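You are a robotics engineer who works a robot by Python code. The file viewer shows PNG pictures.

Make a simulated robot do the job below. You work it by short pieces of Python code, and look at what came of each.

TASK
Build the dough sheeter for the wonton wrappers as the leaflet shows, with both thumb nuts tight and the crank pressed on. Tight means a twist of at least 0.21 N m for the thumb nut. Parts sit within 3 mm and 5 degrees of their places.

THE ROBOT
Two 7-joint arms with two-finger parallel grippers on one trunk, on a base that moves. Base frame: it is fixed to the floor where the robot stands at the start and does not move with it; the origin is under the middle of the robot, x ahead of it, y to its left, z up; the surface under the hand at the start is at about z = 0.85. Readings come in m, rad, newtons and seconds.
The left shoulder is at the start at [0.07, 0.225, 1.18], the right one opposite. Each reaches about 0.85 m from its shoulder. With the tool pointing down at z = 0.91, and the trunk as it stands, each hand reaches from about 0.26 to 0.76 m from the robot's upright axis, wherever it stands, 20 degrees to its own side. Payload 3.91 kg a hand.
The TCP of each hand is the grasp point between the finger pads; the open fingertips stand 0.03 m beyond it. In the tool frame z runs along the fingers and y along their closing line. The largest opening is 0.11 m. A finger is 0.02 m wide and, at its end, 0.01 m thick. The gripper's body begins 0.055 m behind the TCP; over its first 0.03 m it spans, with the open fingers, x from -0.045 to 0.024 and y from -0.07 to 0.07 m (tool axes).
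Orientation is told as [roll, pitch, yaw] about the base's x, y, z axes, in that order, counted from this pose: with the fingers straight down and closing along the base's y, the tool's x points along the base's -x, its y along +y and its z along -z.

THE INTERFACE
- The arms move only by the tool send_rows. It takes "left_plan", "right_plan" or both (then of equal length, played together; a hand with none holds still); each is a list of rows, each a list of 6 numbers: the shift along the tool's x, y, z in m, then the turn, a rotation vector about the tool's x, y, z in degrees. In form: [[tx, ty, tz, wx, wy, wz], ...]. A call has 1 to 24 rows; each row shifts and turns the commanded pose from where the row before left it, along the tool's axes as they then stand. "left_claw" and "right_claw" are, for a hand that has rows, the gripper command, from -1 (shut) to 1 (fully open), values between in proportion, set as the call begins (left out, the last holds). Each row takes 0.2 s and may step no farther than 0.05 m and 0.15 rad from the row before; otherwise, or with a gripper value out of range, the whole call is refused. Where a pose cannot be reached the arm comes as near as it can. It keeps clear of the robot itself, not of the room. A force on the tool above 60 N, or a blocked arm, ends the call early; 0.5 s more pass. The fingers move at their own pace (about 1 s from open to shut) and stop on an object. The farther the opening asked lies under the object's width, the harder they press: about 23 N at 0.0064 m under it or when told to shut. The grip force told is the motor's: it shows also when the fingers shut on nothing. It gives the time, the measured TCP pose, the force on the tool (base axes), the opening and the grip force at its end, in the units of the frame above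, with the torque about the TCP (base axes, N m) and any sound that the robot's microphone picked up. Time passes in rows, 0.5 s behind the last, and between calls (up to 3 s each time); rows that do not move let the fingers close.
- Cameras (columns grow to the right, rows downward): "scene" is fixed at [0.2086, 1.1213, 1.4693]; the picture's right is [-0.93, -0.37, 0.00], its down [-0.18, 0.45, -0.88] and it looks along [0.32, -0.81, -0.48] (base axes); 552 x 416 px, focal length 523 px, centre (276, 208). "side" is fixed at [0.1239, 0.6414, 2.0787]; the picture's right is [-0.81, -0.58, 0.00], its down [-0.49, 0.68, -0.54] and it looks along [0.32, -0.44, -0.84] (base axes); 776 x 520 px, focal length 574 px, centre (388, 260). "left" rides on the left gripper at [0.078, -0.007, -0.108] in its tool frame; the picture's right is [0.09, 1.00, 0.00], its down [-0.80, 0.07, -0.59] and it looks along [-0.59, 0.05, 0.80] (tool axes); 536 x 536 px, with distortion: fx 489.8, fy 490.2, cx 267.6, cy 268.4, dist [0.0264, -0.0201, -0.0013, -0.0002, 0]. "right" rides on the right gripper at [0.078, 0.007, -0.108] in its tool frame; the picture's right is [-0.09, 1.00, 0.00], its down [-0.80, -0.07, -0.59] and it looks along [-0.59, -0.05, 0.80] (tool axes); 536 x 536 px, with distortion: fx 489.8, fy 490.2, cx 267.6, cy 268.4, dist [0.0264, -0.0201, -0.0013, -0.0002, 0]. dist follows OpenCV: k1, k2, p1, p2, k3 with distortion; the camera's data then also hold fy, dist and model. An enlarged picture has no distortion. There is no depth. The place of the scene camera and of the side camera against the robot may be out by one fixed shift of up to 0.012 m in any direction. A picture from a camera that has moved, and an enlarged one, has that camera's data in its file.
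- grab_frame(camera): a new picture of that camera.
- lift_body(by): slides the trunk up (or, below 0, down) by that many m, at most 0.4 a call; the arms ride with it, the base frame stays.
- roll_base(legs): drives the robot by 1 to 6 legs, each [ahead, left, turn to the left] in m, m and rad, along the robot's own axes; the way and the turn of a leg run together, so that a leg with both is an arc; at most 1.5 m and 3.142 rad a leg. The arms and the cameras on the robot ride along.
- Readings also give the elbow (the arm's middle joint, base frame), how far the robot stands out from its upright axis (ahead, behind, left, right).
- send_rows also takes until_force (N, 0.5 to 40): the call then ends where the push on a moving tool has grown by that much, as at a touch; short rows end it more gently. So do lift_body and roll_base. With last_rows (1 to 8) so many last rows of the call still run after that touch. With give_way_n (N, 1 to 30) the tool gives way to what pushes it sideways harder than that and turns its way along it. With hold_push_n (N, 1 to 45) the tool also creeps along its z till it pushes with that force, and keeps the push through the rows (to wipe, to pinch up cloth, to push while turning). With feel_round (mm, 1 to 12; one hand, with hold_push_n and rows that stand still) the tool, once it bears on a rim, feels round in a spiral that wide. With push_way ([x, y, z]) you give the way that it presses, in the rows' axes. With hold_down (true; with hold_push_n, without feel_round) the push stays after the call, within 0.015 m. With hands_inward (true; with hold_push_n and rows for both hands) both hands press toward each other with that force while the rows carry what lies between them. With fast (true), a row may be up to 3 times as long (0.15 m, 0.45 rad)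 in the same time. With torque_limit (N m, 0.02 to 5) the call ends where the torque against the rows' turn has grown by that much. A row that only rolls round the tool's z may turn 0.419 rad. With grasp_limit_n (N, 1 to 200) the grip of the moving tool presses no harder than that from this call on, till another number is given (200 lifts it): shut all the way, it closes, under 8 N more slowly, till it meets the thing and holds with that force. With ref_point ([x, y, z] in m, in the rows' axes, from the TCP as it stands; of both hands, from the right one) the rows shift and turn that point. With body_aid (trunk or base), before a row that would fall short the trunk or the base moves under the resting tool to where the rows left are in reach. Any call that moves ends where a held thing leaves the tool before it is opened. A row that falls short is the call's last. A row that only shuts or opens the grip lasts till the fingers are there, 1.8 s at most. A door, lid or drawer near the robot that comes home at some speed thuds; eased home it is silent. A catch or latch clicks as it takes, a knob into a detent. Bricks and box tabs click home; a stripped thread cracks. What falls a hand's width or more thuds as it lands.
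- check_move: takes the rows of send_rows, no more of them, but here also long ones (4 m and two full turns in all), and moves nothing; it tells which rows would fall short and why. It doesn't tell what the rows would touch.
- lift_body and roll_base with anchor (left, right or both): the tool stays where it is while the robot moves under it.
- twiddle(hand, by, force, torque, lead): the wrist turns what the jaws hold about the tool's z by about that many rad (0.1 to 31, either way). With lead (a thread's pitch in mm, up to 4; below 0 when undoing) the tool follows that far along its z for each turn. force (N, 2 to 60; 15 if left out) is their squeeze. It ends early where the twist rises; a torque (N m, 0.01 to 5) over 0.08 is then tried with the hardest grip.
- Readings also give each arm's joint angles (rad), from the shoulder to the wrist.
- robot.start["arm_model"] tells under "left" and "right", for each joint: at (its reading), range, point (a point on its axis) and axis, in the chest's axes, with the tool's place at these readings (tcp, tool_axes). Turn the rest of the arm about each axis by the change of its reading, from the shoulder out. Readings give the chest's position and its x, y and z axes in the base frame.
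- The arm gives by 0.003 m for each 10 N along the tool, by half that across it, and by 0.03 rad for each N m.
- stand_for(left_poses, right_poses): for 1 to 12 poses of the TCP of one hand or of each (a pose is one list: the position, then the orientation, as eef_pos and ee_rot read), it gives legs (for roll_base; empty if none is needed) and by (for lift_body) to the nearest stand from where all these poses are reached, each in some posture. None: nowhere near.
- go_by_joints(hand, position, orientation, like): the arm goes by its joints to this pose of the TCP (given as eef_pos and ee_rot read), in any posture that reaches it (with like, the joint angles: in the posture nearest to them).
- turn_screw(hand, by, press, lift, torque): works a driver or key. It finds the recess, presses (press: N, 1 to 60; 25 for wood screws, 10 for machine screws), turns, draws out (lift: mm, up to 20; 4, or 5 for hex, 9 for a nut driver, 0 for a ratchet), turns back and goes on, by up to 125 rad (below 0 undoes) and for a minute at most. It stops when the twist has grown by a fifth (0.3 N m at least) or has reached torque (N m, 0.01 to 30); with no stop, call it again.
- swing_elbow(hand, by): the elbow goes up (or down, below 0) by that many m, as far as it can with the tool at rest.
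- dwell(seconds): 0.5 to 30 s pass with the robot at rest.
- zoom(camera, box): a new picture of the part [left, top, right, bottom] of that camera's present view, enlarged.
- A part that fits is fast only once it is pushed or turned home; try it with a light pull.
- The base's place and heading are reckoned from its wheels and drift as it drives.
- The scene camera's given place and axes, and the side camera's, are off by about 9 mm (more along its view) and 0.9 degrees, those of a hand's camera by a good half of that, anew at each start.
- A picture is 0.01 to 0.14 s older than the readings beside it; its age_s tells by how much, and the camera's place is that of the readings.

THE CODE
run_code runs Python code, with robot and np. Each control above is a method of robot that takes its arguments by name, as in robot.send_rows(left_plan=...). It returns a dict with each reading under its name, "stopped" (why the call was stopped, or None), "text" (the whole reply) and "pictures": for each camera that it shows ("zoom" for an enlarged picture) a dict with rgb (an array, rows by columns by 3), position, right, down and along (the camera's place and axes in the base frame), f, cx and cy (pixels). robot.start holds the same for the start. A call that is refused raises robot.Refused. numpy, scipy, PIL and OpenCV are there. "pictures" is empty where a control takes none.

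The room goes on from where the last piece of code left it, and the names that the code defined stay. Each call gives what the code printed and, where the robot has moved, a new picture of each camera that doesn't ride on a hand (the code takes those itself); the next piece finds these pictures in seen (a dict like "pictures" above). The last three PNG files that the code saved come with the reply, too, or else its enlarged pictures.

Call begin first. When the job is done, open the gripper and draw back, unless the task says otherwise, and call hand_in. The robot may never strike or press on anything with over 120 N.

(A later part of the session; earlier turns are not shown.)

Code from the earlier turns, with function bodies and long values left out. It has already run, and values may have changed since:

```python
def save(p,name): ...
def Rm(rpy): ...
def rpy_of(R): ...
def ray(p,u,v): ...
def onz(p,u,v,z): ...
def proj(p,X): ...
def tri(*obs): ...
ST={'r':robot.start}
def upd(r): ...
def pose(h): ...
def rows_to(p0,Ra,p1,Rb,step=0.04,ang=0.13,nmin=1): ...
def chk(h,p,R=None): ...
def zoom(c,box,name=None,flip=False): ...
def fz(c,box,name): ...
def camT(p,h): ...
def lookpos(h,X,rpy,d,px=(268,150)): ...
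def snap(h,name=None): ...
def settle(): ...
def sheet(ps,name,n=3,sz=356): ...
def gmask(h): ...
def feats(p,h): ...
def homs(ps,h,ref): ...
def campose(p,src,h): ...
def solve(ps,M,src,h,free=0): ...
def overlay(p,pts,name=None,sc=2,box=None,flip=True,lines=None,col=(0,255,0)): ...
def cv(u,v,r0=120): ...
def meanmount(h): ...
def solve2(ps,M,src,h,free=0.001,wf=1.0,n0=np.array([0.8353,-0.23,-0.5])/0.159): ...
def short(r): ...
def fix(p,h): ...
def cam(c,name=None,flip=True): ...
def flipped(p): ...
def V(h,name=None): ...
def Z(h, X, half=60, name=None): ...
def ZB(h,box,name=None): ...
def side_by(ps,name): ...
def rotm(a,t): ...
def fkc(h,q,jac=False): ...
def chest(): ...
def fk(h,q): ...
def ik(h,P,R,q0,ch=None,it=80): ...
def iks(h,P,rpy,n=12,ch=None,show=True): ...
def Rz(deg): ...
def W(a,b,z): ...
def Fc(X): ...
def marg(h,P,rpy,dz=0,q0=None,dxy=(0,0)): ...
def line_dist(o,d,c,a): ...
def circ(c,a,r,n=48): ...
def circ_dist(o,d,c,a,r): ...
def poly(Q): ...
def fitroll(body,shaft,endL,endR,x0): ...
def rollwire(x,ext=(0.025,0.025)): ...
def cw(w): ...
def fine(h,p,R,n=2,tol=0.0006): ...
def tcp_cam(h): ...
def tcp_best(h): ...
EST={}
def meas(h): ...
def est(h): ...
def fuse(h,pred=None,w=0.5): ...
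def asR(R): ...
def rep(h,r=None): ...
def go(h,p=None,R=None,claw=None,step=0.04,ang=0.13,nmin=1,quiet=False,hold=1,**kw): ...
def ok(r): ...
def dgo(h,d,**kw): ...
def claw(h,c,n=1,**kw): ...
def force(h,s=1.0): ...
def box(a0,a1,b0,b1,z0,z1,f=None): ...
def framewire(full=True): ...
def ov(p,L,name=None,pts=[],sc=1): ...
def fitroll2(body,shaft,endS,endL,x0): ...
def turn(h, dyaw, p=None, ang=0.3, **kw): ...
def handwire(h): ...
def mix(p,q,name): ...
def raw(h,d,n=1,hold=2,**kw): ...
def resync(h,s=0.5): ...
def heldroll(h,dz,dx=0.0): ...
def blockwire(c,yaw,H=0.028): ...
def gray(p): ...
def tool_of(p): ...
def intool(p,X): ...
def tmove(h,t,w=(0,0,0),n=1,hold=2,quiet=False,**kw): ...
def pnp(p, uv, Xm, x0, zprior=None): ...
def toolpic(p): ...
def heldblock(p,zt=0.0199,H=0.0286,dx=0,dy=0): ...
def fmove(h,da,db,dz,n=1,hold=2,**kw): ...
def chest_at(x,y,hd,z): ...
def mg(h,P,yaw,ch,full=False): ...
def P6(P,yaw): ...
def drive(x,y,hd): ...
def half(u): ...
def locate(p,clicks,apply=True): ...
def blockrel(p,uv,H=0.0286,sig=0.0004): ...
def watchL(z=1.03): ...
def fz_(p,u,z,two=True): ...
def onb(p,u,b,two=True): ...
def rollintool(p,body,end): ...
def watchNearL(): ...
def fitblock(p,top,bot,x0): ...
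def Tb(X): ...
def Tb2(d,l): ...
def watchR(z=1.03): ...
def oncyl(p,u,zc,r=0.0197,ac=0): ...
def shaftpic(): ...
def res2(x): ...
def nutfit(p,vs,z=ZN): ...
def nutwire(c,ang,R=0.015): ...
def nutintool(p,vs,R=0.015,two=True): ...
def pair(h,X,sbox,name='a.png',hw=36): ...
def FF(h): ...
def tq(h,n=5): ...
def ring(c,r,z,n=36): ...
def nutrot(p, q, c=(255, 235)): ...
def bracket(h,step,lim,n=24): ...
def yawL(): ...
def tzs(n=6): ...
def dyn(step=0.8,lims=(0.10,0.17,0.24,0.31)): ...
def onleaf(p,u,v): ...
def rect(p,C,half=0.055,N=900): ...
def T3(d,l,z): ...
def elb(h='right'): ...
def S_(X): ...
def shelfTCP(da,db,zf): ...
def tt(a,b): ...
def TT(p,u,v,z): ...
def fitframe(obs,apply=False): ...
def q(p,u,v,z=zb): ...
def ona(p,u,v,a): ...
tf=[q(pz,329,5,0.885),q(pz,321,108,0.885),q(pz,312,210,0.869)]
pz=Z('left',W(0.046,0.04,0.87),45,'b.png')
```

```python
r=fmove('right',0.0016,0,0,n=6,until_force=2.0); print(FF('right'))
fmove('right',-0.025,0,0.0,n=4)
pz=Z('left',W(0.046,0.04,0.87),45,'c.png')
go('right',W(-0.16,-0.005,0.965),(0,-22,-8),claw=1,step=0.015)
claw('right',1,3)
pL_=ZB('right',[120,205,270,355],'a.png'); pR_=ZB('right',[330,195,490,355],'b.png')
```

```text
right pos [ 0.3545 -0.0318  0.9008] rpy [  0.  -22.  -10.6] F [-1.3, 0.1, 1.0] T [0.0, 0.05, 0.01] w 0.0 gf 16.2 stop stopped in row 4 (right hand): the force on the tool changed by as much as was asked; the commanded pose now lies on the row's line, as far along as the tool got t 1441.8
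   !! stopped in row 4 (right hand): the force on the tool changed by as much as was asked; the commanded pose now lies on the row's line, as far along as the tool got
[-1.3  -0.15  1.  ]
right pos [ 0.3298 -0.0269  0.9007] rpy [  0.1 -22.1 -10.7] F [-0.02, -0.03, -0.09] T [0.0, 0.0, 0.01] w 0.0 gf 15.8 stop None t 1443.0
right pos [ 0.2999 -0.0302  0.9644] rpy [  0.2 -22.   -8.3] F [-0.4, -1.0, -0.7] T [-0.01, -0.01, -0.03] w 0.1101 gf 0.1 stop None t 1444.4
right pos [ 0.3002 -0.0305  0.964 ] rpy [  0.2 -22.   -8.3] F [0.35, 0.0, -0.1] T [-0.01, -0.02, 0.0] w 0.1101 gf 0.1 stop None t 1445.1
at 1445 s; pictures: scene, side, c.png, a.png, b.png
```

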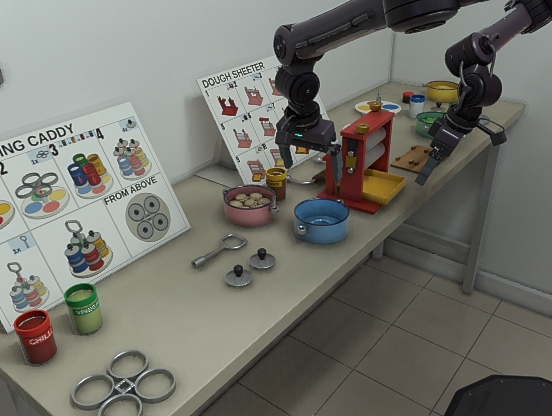

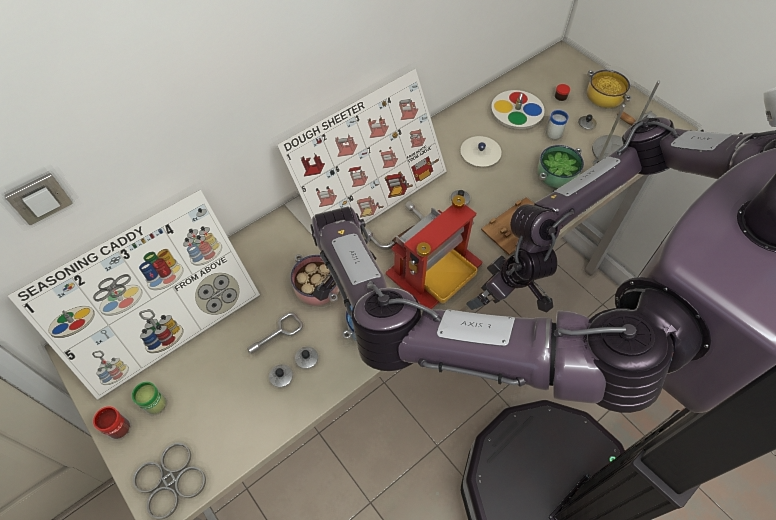

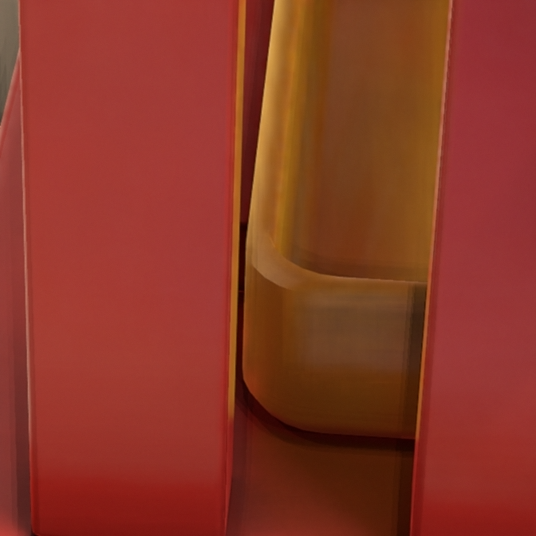

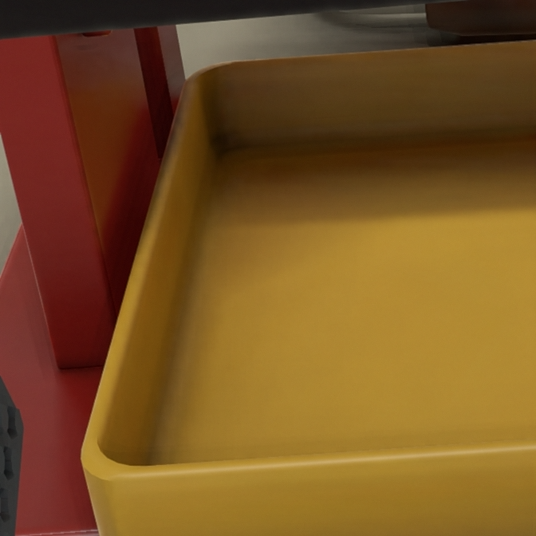

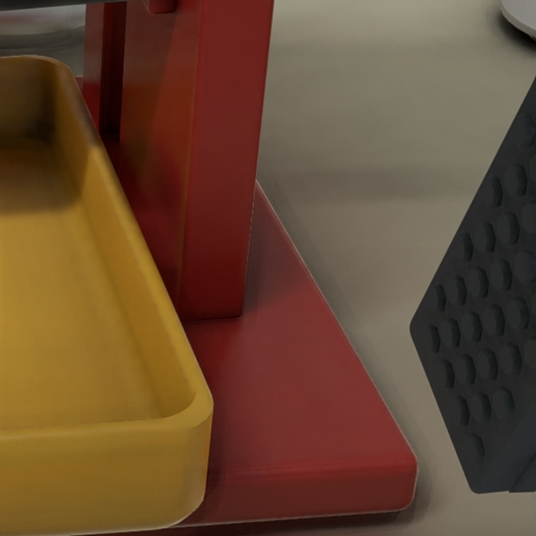

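```python
uL=[ona(pL_,1,135,-0.027)[1],ona(pL_,56,364,-0.027)[1]]; uR=[ona(pR_,273,4,-0.027)[1],ona(pR_,242,313,-0.027)[1]]
tL=[q(pL_,185,84,0.8856),q(pL_,83,448,0.8856)]; tR=[q(pR_,74,76,0.8856),q(pR_,211,395,0.8856)]
print(uL,uR,tL,tR)
cF=(np.mean(uL)+np.mean(uR))/2; print('frame centre',cF,'tray centre back',(tL[0][1]+tR[0][1])/2-cF,'front',(tL[1][1]+tR[1][1])/2-cF)
```

```text
[np.float64(0.0829), np.float64(0.083)] [np.float64(-0.0803), np.float64(-0.0806)] [array([0.0385, 0.0661]), array([-0.0754,  0.0663])] [array([ 0.0363, -0.0609]), array([-0.0752, -0.0609])]
frame centre 0.0012500000000000011 tray centre back 0.0013500000000000005 front 0.0014499999999999964
at 1445 s; pictures: none, as the robot has not moved
```

```python
go('left',W(-0.05,0.24,1.12),(0,-10,-101),step=0.025)
go('right',W(-0.18,-0.10,1.05),(0,-15,10),step=0.025)
go('right',W(-0.06,-0.21,1.06),(0,0,20),step=0.025)
pA=V('right','a.png')
go('right',W(-0.0,-0.22,1.03),(0,-12,79),step=0.025)
pB=V('right','b.png'); pC=Z('right',W(0,-0.11,0.9457),50,'c.png')
```

```text
left pos [0.4511 0.191  1.1181] rpy [   0.1  -10.1 -101.1] F [0.4, 0.5, -0.1] T [0.02, 0.0, -0.02] w 0.1099 gf 0.1 stop None t 1447.2
right pos [ 0.2621 -0.1185  1.0493] rpy [  0.  -15.1   9.9] F [0.1, 0.8, -0.6] T [0.01, 0.01, 0.0] w 0.1101 gf 0.1 stop None t 1449.0
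right pos [ 0.3596 -0.2487  1.0641] rpy [-0.2  0.  19.9] F [0.1, 0.5, -0.1] T [0.02, 0.02, 0.0] w 0.1101 gf 0.0 stop None t 1451.1
right pos [ 0.416  -0.2684  1.0279] rpy [  0.1 -12.1  78.9] F [0.0, -0.3, -0.3] T [0.0, 0.04, 0.05] w 0.1101 gf 0.2 stop None t 1454.1
at 1454 s; pictures: scene, side, a.png, b.png, c.png
```

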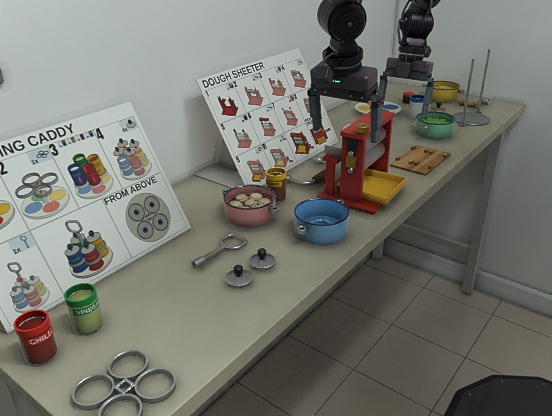

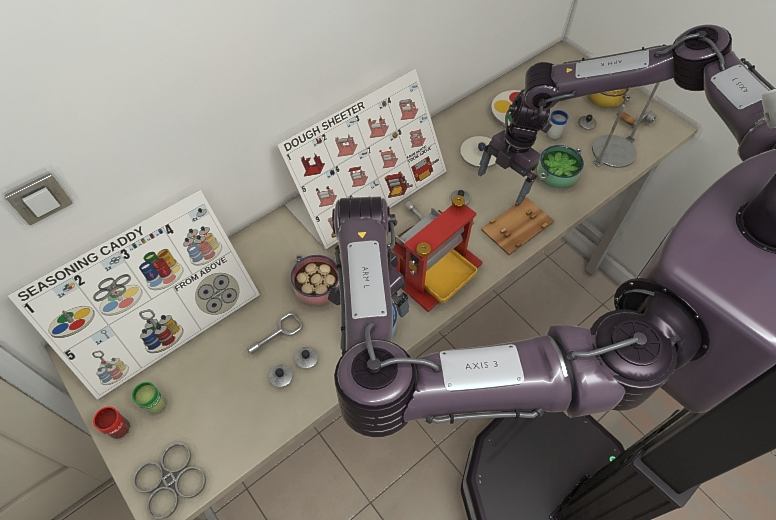

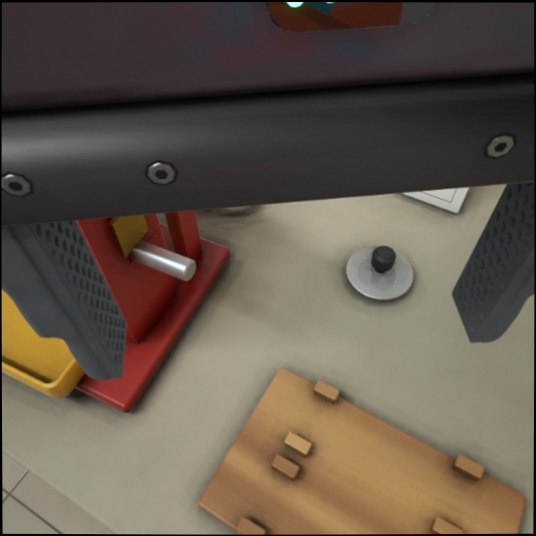

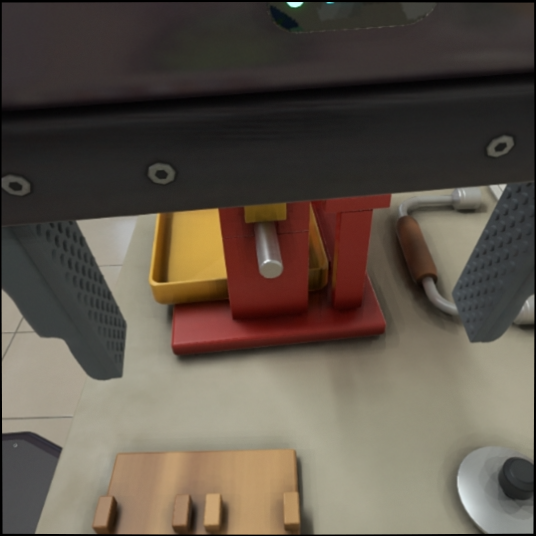

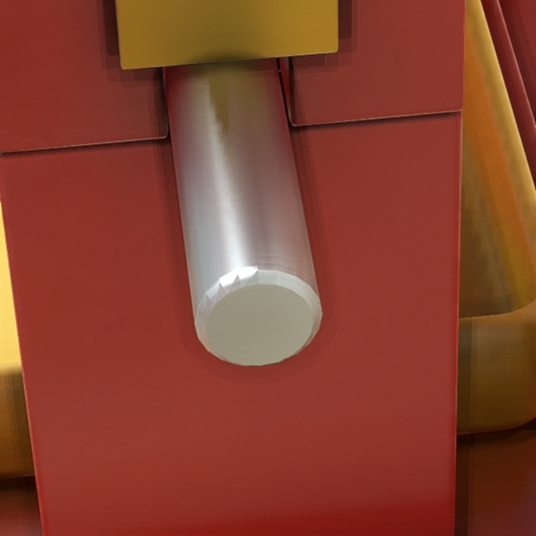

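```python
print('shaft end',Fc(tri((pA,189,269),(pC,258,324))[0]))
print('board corners',Fc(tri((pA,281,368),(pB,295,450))[0]),Fc(tri((pA,200,502),(pB,118,454))[0]),'block',Fc(tri((pA,327,388),(pB,291,505))[0]),'lid',Fc(tri((pA,383,254),(pB,517,468))[0]))
go('right',[0.36,-0.30,1.17],(0,0,40),step=0.03)
go('left',[0.36,0.20,1.17],(0,0,-101),step=0.03)
print(ST['r']['stands out'])
xy=Tb2(0.06,-0.27); drive(xy[0],xy[1],-22); EST.clear(); elb(); print(Tb(ST['r']['right_eef_pos']))
```

```text
shaft end [-0.0015 -0.1203  0.9476]
board corners [ 0.0031 -0.1777  0.8585] [-0.097  -0.17    0.8622] block [-0.0038 -0.2136  0.8731] lid [ 0.1065 -0.2148  0.8878]
right pos [ 0.3619 -0.3018  1.1697] rpy [-0.1 -0.1 40.3] F [0.2, 0.4, -1.0] T [0.02, -0.02, 0.01] w 0.1101 gf 0.0 stop None t 1456.0
left pos [0.3602 0.1999 1.1709] rpy [   0.     0.1 -101. ] F [1.0, 1.2, 0.1] T [-0.02, -0.01, -0.05] w 0.1099 gf 0.0 stop None t 1458.0
[0.57, 0.265, 0.55, 0.498]
[-0.0087, -0.2718, -0.382] None
left pos [ 0.4493 -0.189   1.1729] rpy [  -0.1    0.2 -110.1] F [1.1, -0.2, -0.4] T [-0.01, -0.01, 0.0] w 0.1099 gf 0.0 stop None t 1461.4
right pos [ 0.3713 -0.6841  1.1695] rpy [-0.  -0.2 31.4] F [0.1, 0.1, -0.5] T [0.03, 0.02, 0.01] w 0.1101 gf 0.1 stop None t 1461.4
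   elbow [ 0.292 -0.719  1.505] q [1.937, 0.764, -2.07, 1.693, -1.297, 0.227, 1.538]
[ 0.533 -0.568  1.169]
at 1461 s; pictures: scene, side
```

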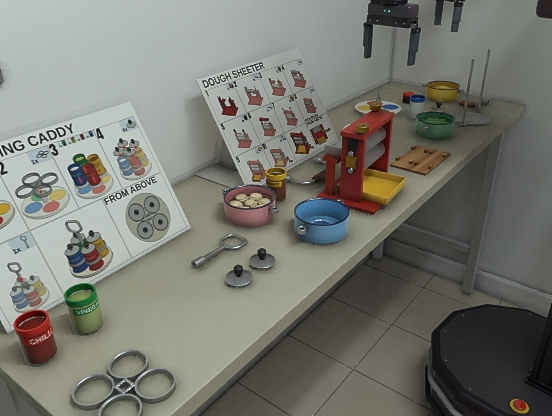

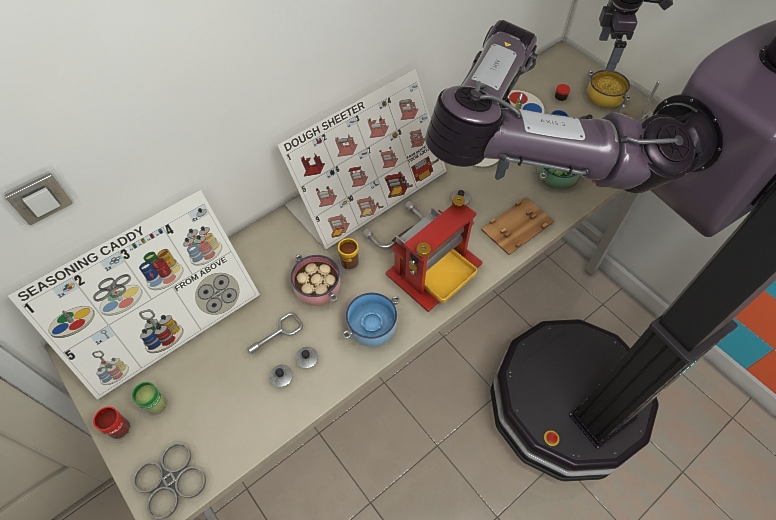

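```python
go('right',T3(0.46,-0.64,1.15),(0,0,0),step=0.02); elb()
if Tb(ST['r']['right_elbow'])[1]>-0.765:
    go('right',T3(0.40,-0.68,1.14),(0,0,-25),step=0.02); elb()
pA=V('right','a.png'); zoom('side',[590,70,700,180],'b.png'); zoom('scene',[440,40,530,135],'c.png')
```

```text
right pos [ 0.282  -0.7357  1.1497] rpy [-0.1  0.1 -0. ] F [0.3, 0.7, -0.1] T [0.01, 0.01, -0.06] w 0.1101 gf 0.0 stop None t 1463.2
   elbow [ 0.213 -0.777  1.475] q [1.93, 1.112, -2.072, 1.89, -1.353, 0.089, 1.939]
at 1463 s; pictures: scene, side, a.png, b.png, c.png
```

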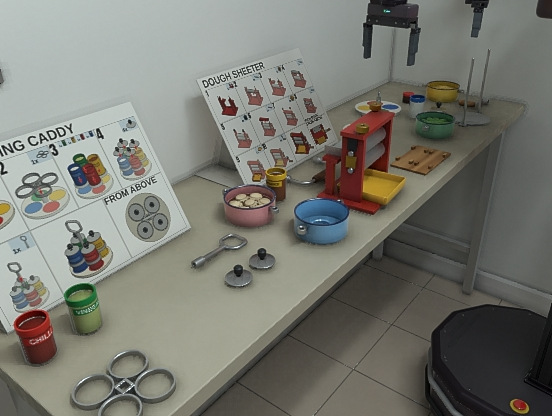

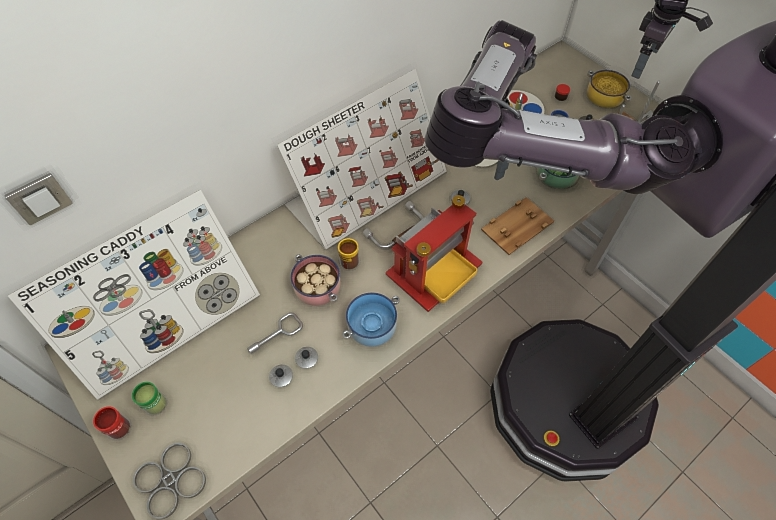

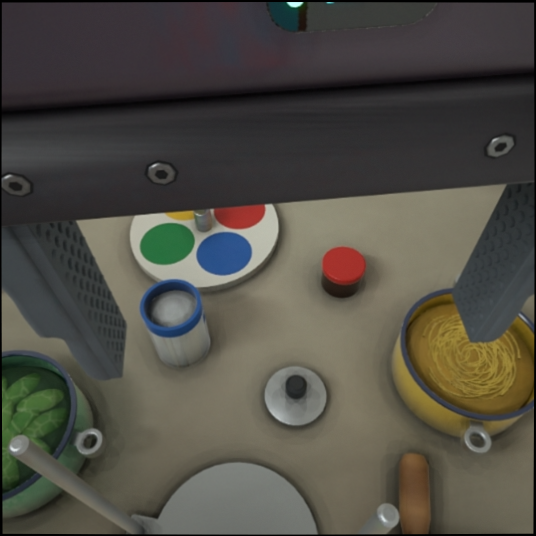

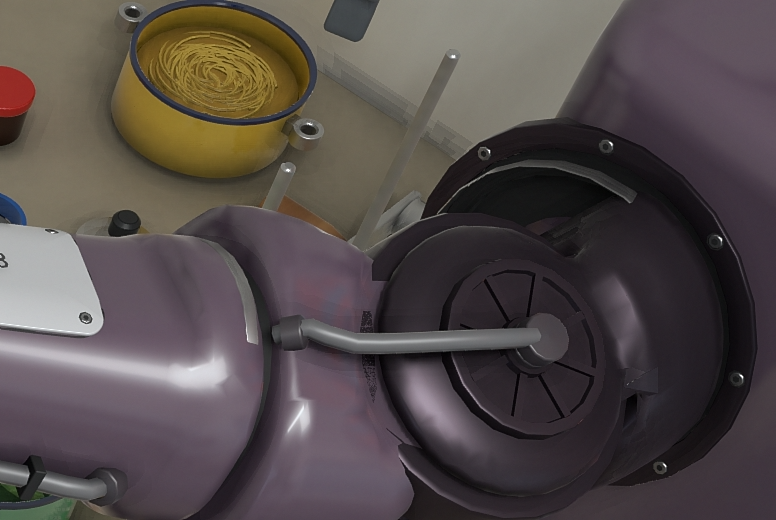

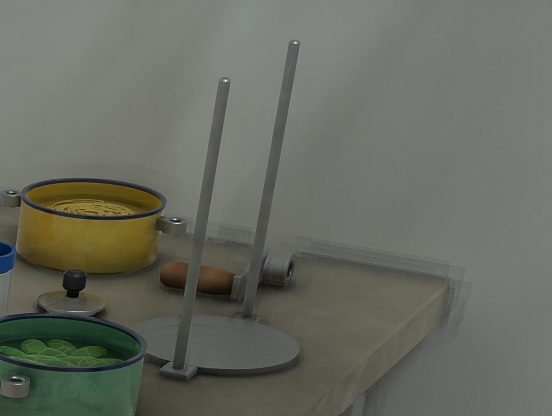

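```python
for (d,l,hd) in [(0.10,-0.16,-30),(0.12,-0.20,-30),(0.14,-0.20,-30),(0.14,-0.16,-35),(0.14,-0.24,-30)]:
    for z in (1.43,1.36):
        ch=chest_at(*Tb2(d,l)[:2],hd,z)
        print((d,l,hd,z),[mg('right',T3(0.42,-0.80,zz),yw,ch) for zz,yw in [(0.885,-15),(0.885,75),(1.13,-15),(0.885,165)]])
print(mg('right',T3(0.42,-0.80,0.885),-15,chest_at(*Tb2(0.12,-0.2)[:2],-30,1.36),True))
```

```text
(0.1, -0.16, -30, 1.43) [0.55, 0.57, 0.13, 0.49]
(0.1, -0.16, -30, 1.36) [0.48, 0.5, 0.02, 0.53]
(0.12, -0.2, -30, 1.43) [0.62, 0.65, 0.1, 0.57]
(0.12, -0.2, -30, 1.36) [0.49, 0.51, -0.01, 0.54]
(0.14, -0.2, -30, 1.43) [0.65, 0.67, 0.08, 0.58]
(0.14, -0.2, -30, 1.36) [0.51, 0.52, -0.03, 0.54]
(0.14, -0.16, -35, 1.43) [0.59, 0.62, 0.14, 0.51]
(0.14, -0.16, -35, 1.36) [0.47, 0.49, 0.04, 0.53]
(0.14, -0.24, -30, 1.43) [0.65, 0.67, 0.07, 0.59]
(0.14, -0.24, -30, 1.36) [0.51, 0.52, -0.03, 0.54]
(0.49, array([ 1.25,  1.12, -1.87,  1.18, -0.97,  0.08,  1.42]))
at 1463 s; pictures: none, as the robot has not moved
```

```python
go('right',T3(0.52,-0.60,1.15),(0,0,0),step=0.02)
xy=Tb2(0.11,-0.15); drive(xy[0],xy[1],-26); EST.clear(); elb(); print(Tb(ST['r']['right_eef_pos']),Tb(ST['r']['left_eef_pos']))
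for d,l in [(0.48,-0.62),(0.42,-0.70),(0.38,-0.74)]:
    go('right',T3(d,l,1.135),(0,3,-15),step=0.02); elb()
    if Tb(ST['r']['right_elbow'])[1]<-0.76: break
pA=V('right','a.png')
```

```text
right pos [ 0.3505 -0.7117  1.1508] rpy [-0.   0.1 -0. ] F [0.2, -0.8, 0.4] T [-0.01, 0.01, 0.03] w 0.1101 gf 0.1 stop None t 1464.5
[0.0673, -0.1784, -0.456] None
left pos [ 0.5315 -0.125   1.1717] rpy [  -0.2    0.2 -114.3] F [-0.4, 1.8, -0.4] T [-0.04, 0.02, 0.01] w 0.1099 gf 0.0 stop None t 1466.9
right pos [ 0.3943 -0.639   1.1511] rpy [-0.1 -0.  -4.3] F [0.0, 0.4, 0.3] T [0.0, 0.02, 0.0] w 0.1101 gf 0.1 stop None t 1466.9
   elbow [ 0.288 -0.639  1.489] q [1.871, 0.864, -2.039, 1.702, -1.309, 0.157, 2.002]
[ 0.544 -0.517  1.15 ] [0.545 0.015 1.172]
right pos [ 0.3069 -0.7211  1.135 ] rpy [ -0.2   3.  -14.9] F [-0.2, -1.2, 0.0] T [-0.01, -0.01, 0.02] w 0.1101 gf 0.1 stop None t 1469.2
   elbow [ 0.215 -0.673  1.469] q [1.881, 1.136, -2.096, 1.691, -1.365, 0.11, 1.904]
right pos [ 0.2287 -0.7832  1.1353] rpy [  0.1   3.1 -15.1] F [-0.3, -0.8, 0.4] T [0.0, 0.03, -0.01] w 0.1101 gf 0.0 stop None t 1471.1
   elbow [ 0.15  -0.687  1.452] q [1.922, 1.374, -2.096, 1.641, -1.438, 0.059, 1.632]
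right pos [ 0.1794 -0.8129  1.1349] rpy [  0.1   3.1 -15.1] F [-0.6, 0.8, 0.9] T [0.03, -0.02, -0.01] w 0.1101 gf 0.0 stop None t 1472.2
   elbow [ 0.117 -0.686  1.442] q [1.934, 1.501, -2.073, 1.595, -1.482, 0.017, 1.466]
at 1472 s; pictures: scene, side, a.png
```

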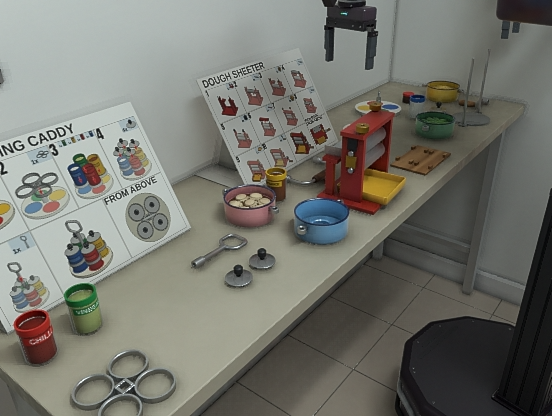

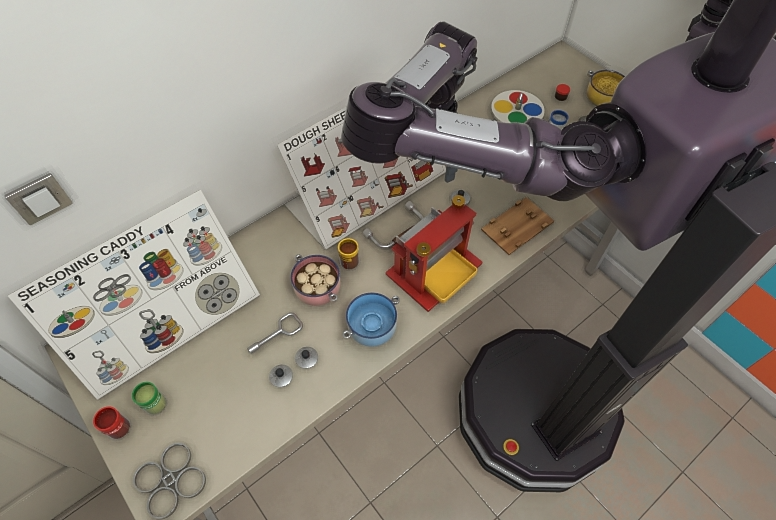

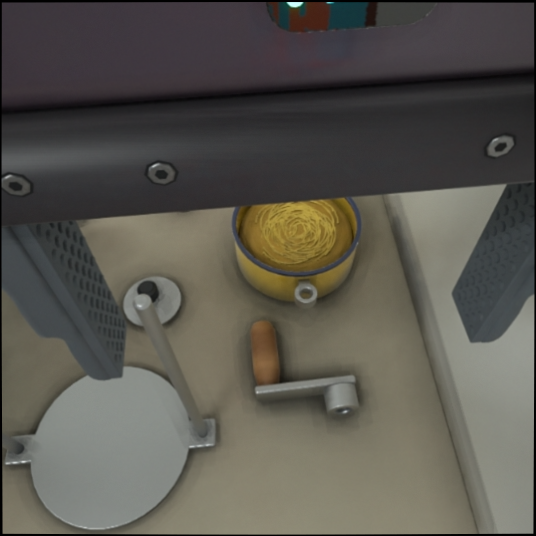

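```python
pz1=ZB('right',[235,300,375,440],'a.png')
print('wall foot',Tb(onz(pA,385,200,0.8505)),Tb(onz(pA,478,533,0.8505)),'wall/skirting top?',Tb(onz(pA,494,533,0.8505)))
print('rod foot',Tb(onz(pA,201,430,0.858)),'rod top',[Tb(onz(pA,142,301,z)) for z in (1.06,1.075,1.09)])
print('pot ring',Tb(onz(pA,306,292,0.893)),'pot rim front',Tb(onz(pA,297,274,0.905)))
print('handle tip',Tb(onz(pA,262,322,0.862)),'plate ends',Tb(onz(pA,256,391,0.873)),Tb(onz(pA,355,380,0.874)),'hub',Tb(onz(pA,343,408,0.8635)))
```

```text
wall foot [ 0.645 -0.885  0.85 ] [ 0.328 -0.877  0.85 ] wall/skirting top? [ 0.327 -0.888  0.85 ]
rod foot [ 0.421 -0.681  0.858] rod top [array([ 0.424, -0.68 ,  1.06 ]), array([ 0.415, -0.684,  1.075]), array([ 0.406, -0.687,  1.09 ])]
pot ring [ 0.517 -0.777  0.893] pot rim front [ 0.528 -0.771  0.905]
handle tip [ 0.508 -0.738  0.862] plate ends [ 0.442 -0.727  0.873] [ 0.442 -0.807  0.874] hub [ 0.424 -0.795  0.864]
at 1472 s; pictures: a.png
```

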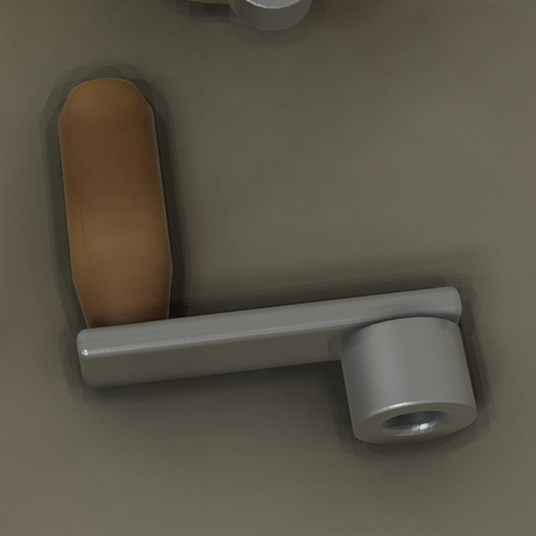

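```python
for nm,(u,v,z) in {'plate top L near':(85,352,0.8735),'plate top L far':(83,332,0.8735),'plate top R far':(455,288,0.8745),'plate top R near':(460,305,0.8745),'mouth centre':(414.5,423,0.8635),'mouth L':(353,430,0.8635),'mouth R':(476,413,0.8635),'handle L':(59,130,0.862),'handle R':(154,115,0.862),'handle L2':(72,270,0.862),'handle R2':(172,262,0.862)}.items():
    X=onz(pz1,u,v,z); print(nm,(Rz(14.6)@X).round(4))
go('right',T3(0.43,-0.78,1.10),(0,12,-15),claw=cw(0.05),step=0.015); elb()
go('right',T3(0.447,-0.792,0.97),(0,16,-15),step=0.012,until_force=4); elb()
pB=V('right','a.png'); sc=zoom('scene',[440,20,552,135],'c.png')
```

```text
plate top L near [ 0.4401 -0.7286  0.8735]
plate top L far [ 0.4444 -0.7286  0.8735]
plate top R far [ 0.4448 -0.8073  0.8745]
plate top R near [ 0.441  -0.8075  0.8745]
mouth centre [ 0.4209 -0.7953  0.8635]
mouth L [ 0.4209 -0.7823  0.8635]
mouth R [ 0.4215 -0.8084  0.8635]
handle L [ 0.4968 -0.7276  0.862 ]
handle R [ 0.4981 -0.7497  0.862 ]
handle L2 [ 0.4628 -0.7275  0.862 ]
handle R2 [ 0.4622 -0.7495  0.862 ]
right pos [ 0.2175 -0.8636  1.1   ] rpy [ -0.1  12.  -15.2] F [0.2, -0.5, -0.4] T [0.04, -0.01, 0.01] w 0.05 gf 0.1 stop None t 1473.9
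   elbow [ 0.228 -0.67   1.456] q [1.768, 1.094, -2.211, 1.11, -1.398, 0.243, 1.368]
right pos [ 0.2313 -0.8788  0.97  ] rpy [  0.1  15.8 -15. ] F [0.0, -0.4, 0.1] T [-0.05, 0.06, 0.01] w 0.05 gf 0.0 stop None t 1480.2
   elbow [ 0.32  -0.608  1.357] q [1.286, 0.693, -2.304, 0.49, -1.143, 0.581, 1.33]
at 1480 s; pictures: scene, side, a.png, c.png
```

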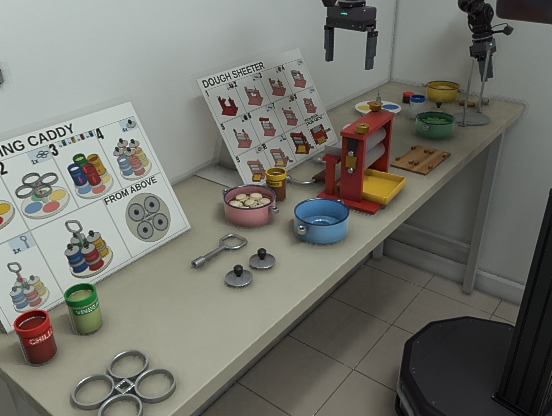

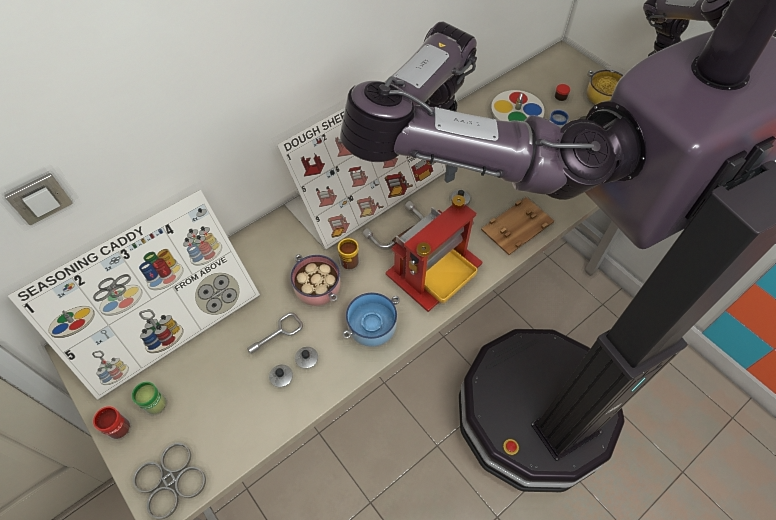

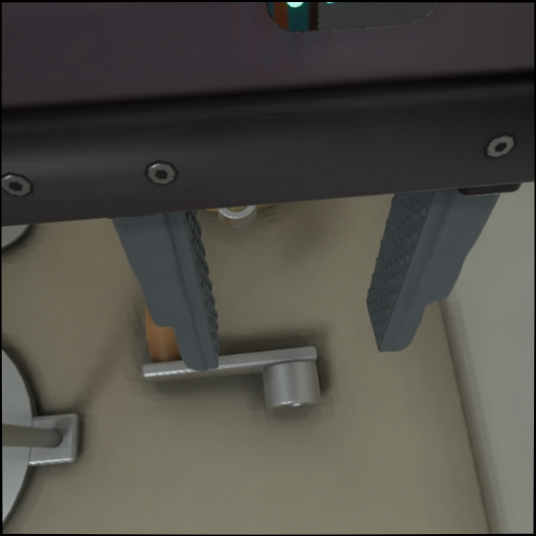

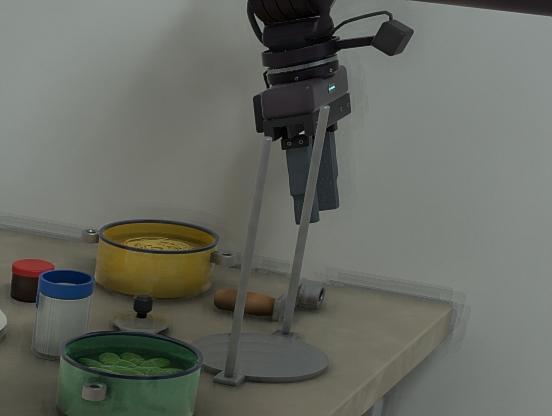

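```python
go('left',T3(0.42,0.24,1.2),(0,0,-114),step=0.03)
print(Tb(ST['r']['left_eef_pos']))
r=robot.lift_body(by=-0.11,anchor='right'); upd(r); EST.clear(); print(r['stopped'],r['chest position']); rep('right'); rep('left'); elb()
pz2=ZB('right',[130,260,360,440],'a.png'); sc=zoom('scene',[420,0,552,135],'c.png')
```

```text
left pos [ 0.5098 -0.0292  1.1837] rpy [  -0.1    0.2 -114.3] F [-0.3, 0.5, -0.2] T [-0.01, 0.0, -0.03] w 0.1099 gf 0.1 stop None t 1482.1
   !! left hand out of reach, approached as far as the arm can: row 4 (row 4: joint 3, 5 at its end (1 is at the shoulder); short by 0.017 m and 0.0 rad)
[0.5   0.101 1.184]
None [0.0706, -0.1772, 1.3239]
right pos [ 0.2303 -0.8774  0.971 ] rpy [  0.2  15.9 -15. ] F [0.6, 0.1, 0.3] T [-0.05, 0.04, -0.02] w 0.05 gf 0.0 stop None t 1484.3
left pos [ 0.5097 -0.0294  1.0732] rpy [  -0.1    0.3 -114.4] F [-0.6, 0.2, -0.2] T [0.0, 0.04, -0.04] w 0.1099 gf 0.0 stop None t 1484.3
   elbow [ 0.279 -0.647  1.328] q [1.653, 0.911, -2.26, 0.85, -1.398, 0.377, 1.286]
at 1484 s; pictures: scene, side, a.png, c.png
```

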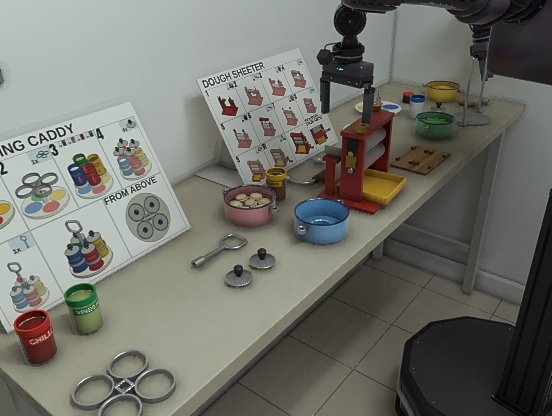

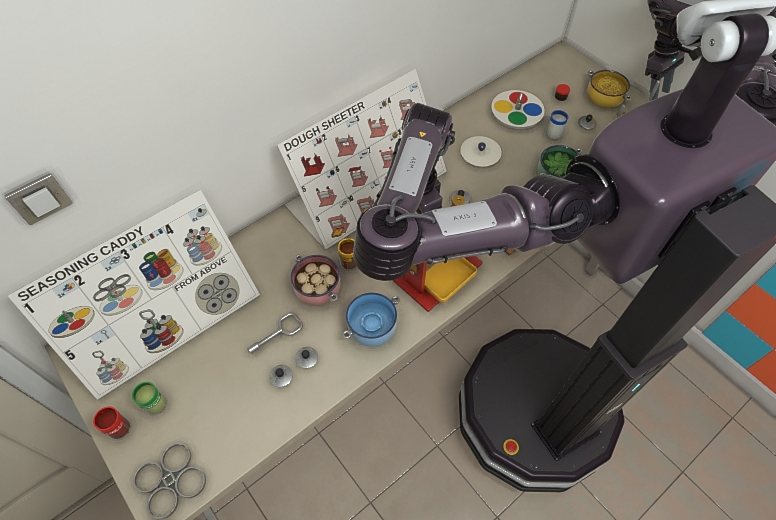

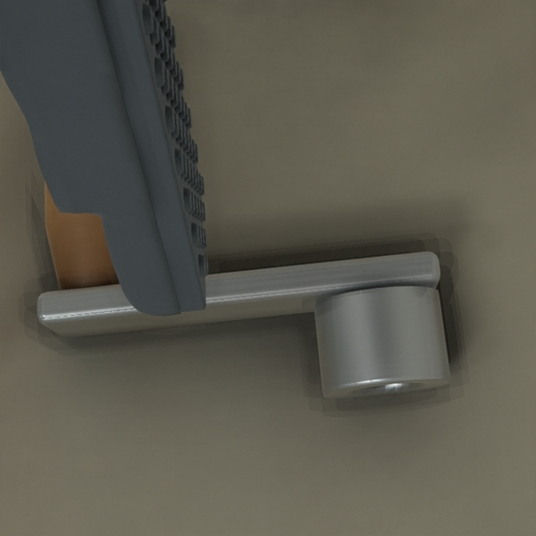

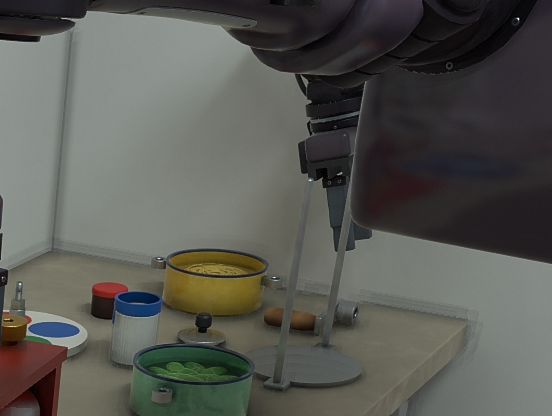

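```python
print(Fc(ST['r']['left_eef_pos']),ST['r']['left_joint angles'])
zoom('scene',[310,50,420,170],'b.png')
dgo('left',[0.02,0,0.035],step=0.012)
print(chk('left',W(0.13,0.10,1.115),(0,-10,-100))['text'])
zoom('scene',[310,50,420,170],'c.png')
```

```text
[0.0448 0.035  1.0736] [2.559, 1.396, -2.56, 2.32, -1.466, 0.098, 0.881]
left pos [ 0.5148 -0.0305  1.0821] rpy [  -0.2    0.2 -114.3] F [0.4, -0.5, 0.6] T [-0.01, 0.03, -0.03] w 0.1099 gf 0.2 stop None t 1485.0
   !! left hand out of reach, approached as far as the arm can: row 2 (row 2: joint 3, 5 at its end (1 is at the shoulder); short by 0.011 m and 0.0 rad)
left hand would fall short: row 1, 2 (row 1: joint 3, 5 at its end (1 is at the shoulder); short by 0.05 m and 0.14 rad; another posture of the arm reaches the last pose; with body_aid the robot looks for a place from which the rows are in reach)
left hand would fall short: row 1, 2 (row 1: joint 3, 5 at its end (1 is at the shoulder); short by 0.05 m and 0.14 rad; another posture of the arm reaches the last pose; with body_aid the robot looks for a place from which the rows are in reach)
at 1485 s; pictures: scene, side, b.png, c.png
```

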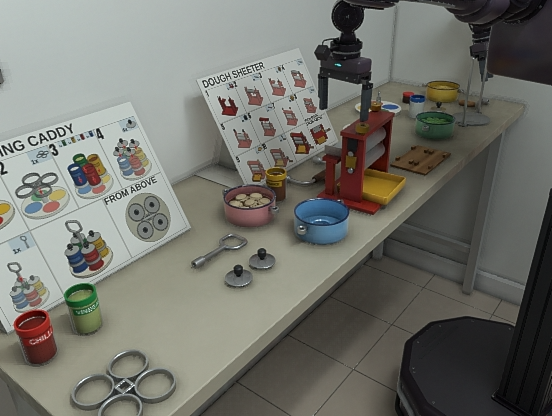

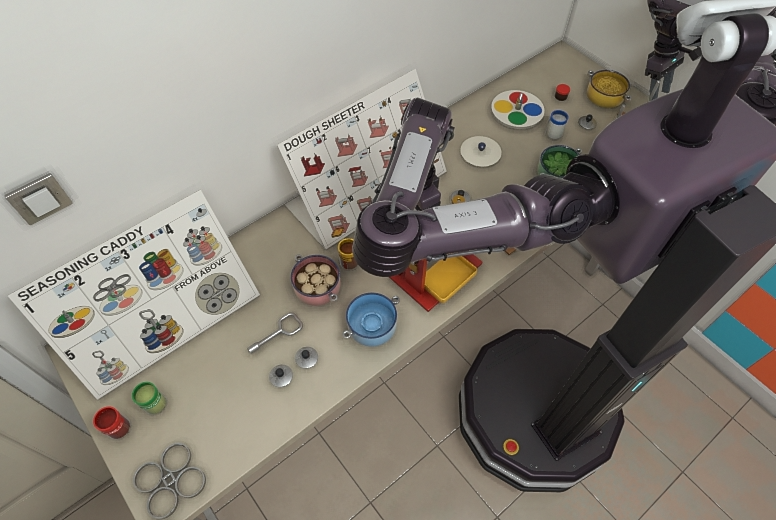

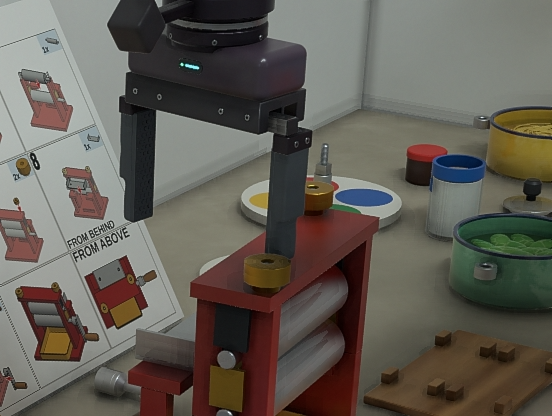

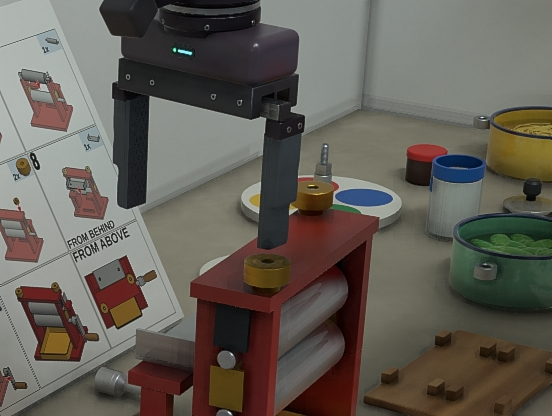

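```python
P,R=pose('left'); f=Fc(P)
for da,db,dz,rpy in [(0.07,0,0,(0,0,-114)),(0.07,0,0.02,(0,0,-114)),(0.08,-0.02,0.03,(12,0,-114)),(0.08,-0.02,0.03,(-12,0,-114)),(0.08,-0.02,0.03,(0,-12,-114)),(0.08,-0.02,0.03,(0,12,-114))]:
    print(da,db,dz,rpy,end=' '); chk('left',W(f[0]+da,f[1]+db,f[2]+dz),rpy)
```

```text
0.07 0 0 (0, 0, -114) every row is in reach
0.07 0 0.02 (0, 0, -114) every row is in reach
0.08 -0.02 0.03 (12, 0, -114) every row is in reach
0.08 -0.02 0.03 (-12, 0, -114) every row is in reach
0.08 -0.02 0.03 (0, -12, -114) every row is in reach
0.08 -0.02 0.03 (0, 12, -114) every row is in reach
at 1485 s; pictures: scene, side
```

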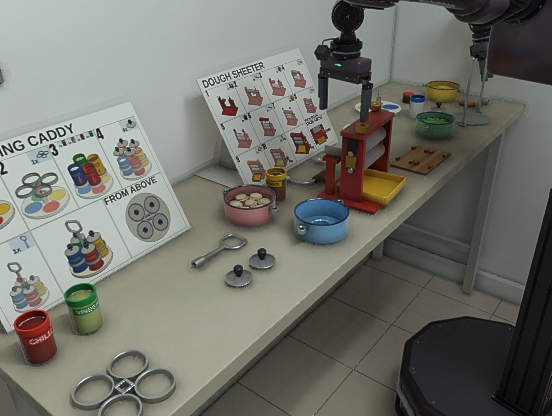

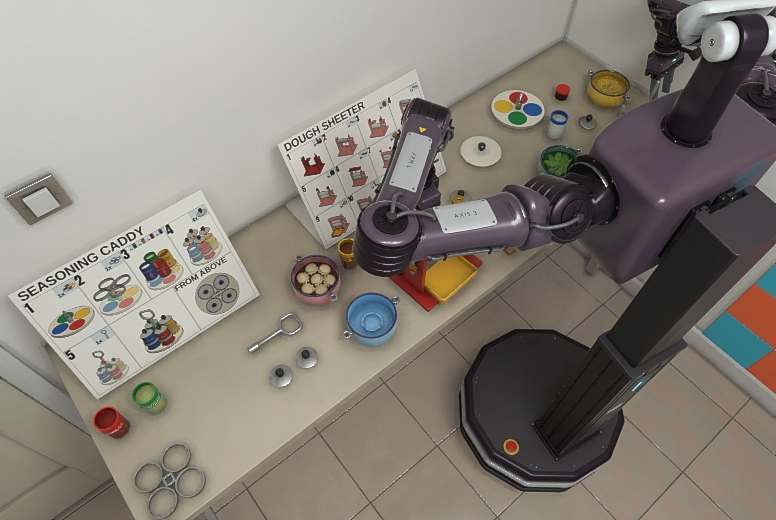

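```python
go('left',W(f[0]+0.08,f[1]-0.01,f[2]+0.03),(0,0,-114),step=0.012,until_force=4)
pz2=ZB('right',[130,260,360,440],'a.png')
def TbX(p,u,v,z): return (Rz(14.6)@onz(p,u,v,z)).round(4)
for nm,(u,v,z) in {'plate far edge L':(50,292,0.8735),'plate far edge R':(430,252,0.8745),'plate near top L':(50,315,0.8735),'plate near top R':(300,296,0.8745),'hub L back':(315,305,0.8635),'hub L front':(322,392,0.8635),'hub R back':(439,290,0.8635),'hub R front':(451,380,0.8635),'hub top front':(386,379,0.8765),'hub top back':(377,287,0.8765),'hub bottom front':(388,397,0.8505)}.items(): print(nm,TbX(pz2,u,v,z))
print(Tb(ST['r']['right_eef_pos']),Tb(pz2['position']))
```

```text
left pos [ 0.5917 -0.0548  1.1117] rpy [   0.1   -0.1 -113.9] F [0.2, 0.1, -0.9] T [0.02, -0.01, -0.02] w 0.1099 gf 0.1 stop None t 1489.0
plate far edge L [ 0.4462 -0.7291  0.8735]
plate far edge R [ 0.4461 -0.805   0.8745]
plate near top L [ 0.4417 -0.729   0.8735]
plate near top R [ 0.4401 -0.7783  0.8745]
hub L back [ 0.4399 -0.7812  0.8635]
hub L front [ 0.4224 -0.7809  0.8635]
hub R back [ 0.4403 -0.8072  0.8635]
hub R front [ 0.422  -0.807   0.8635]
hub top front [ 0.4224 -0.793   0.8765]
hub top back [ 0.4399 -0.7935  0.8765]
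hub bottom front [ 0.4211 -0.7949  0.8505]
[ 0.445 -0.79   0.97 ] [ 0.402 -0.776  1.101]
at 1489 s; pictures: scene, side, a.png
```

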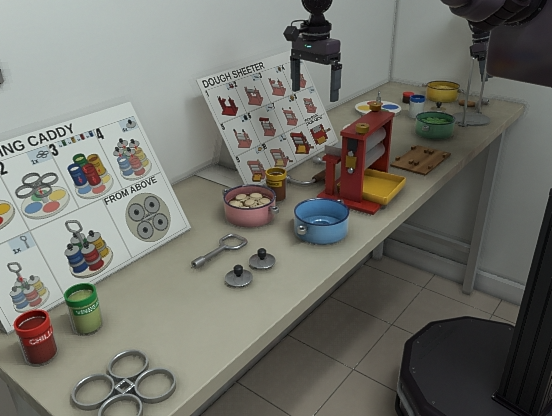

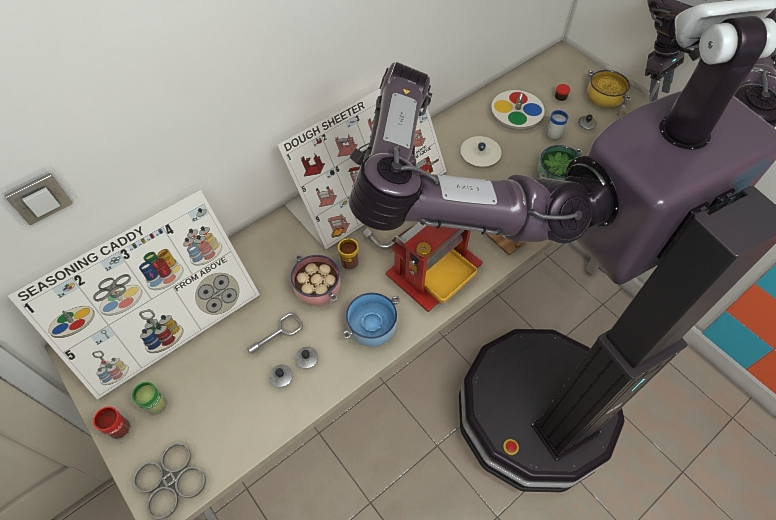

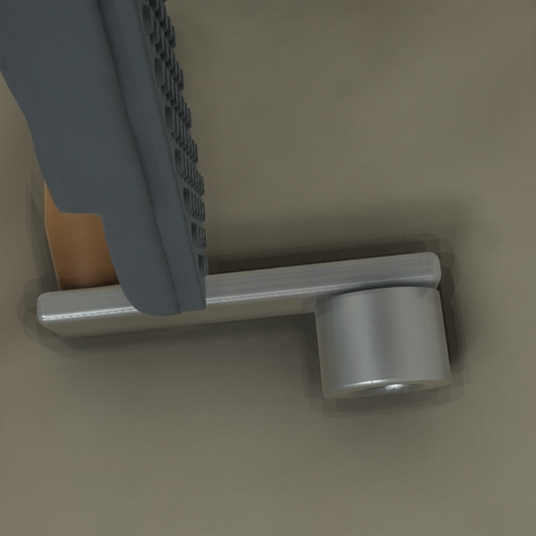

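```python
yC=-14.6; Rc=Rm(np.radians([0,16,yC])); zt_=Rc[:,2]
Gc=T3(0.4298,-0.7941,0.8843)
go('right',Gc-zt_*0.035,(0,16,yC),claw=cw(0.042),step=0.008,until_force=4); elb()
pz3=ZB('right',[160,220,420,440],'a.png')
for nm,(u,v,z) in {}.items(): pass
```

```text
right pos [ 0.2235 -0.8799  0.9172] rpy [  0.   16.3 -14.5] F [0.5, -0.5, 0.2] T [0.0, 0.01, -0.03] w 0.0417 gf 0.0 stop None t 1492.1
   elbow [ 0.296 -0.641  1.292] q [1.501, 0.853, -2.25, 0.738, -1.302, 0.417, 1.281]
at 1492 s; pictures: scene, side, a.png
```

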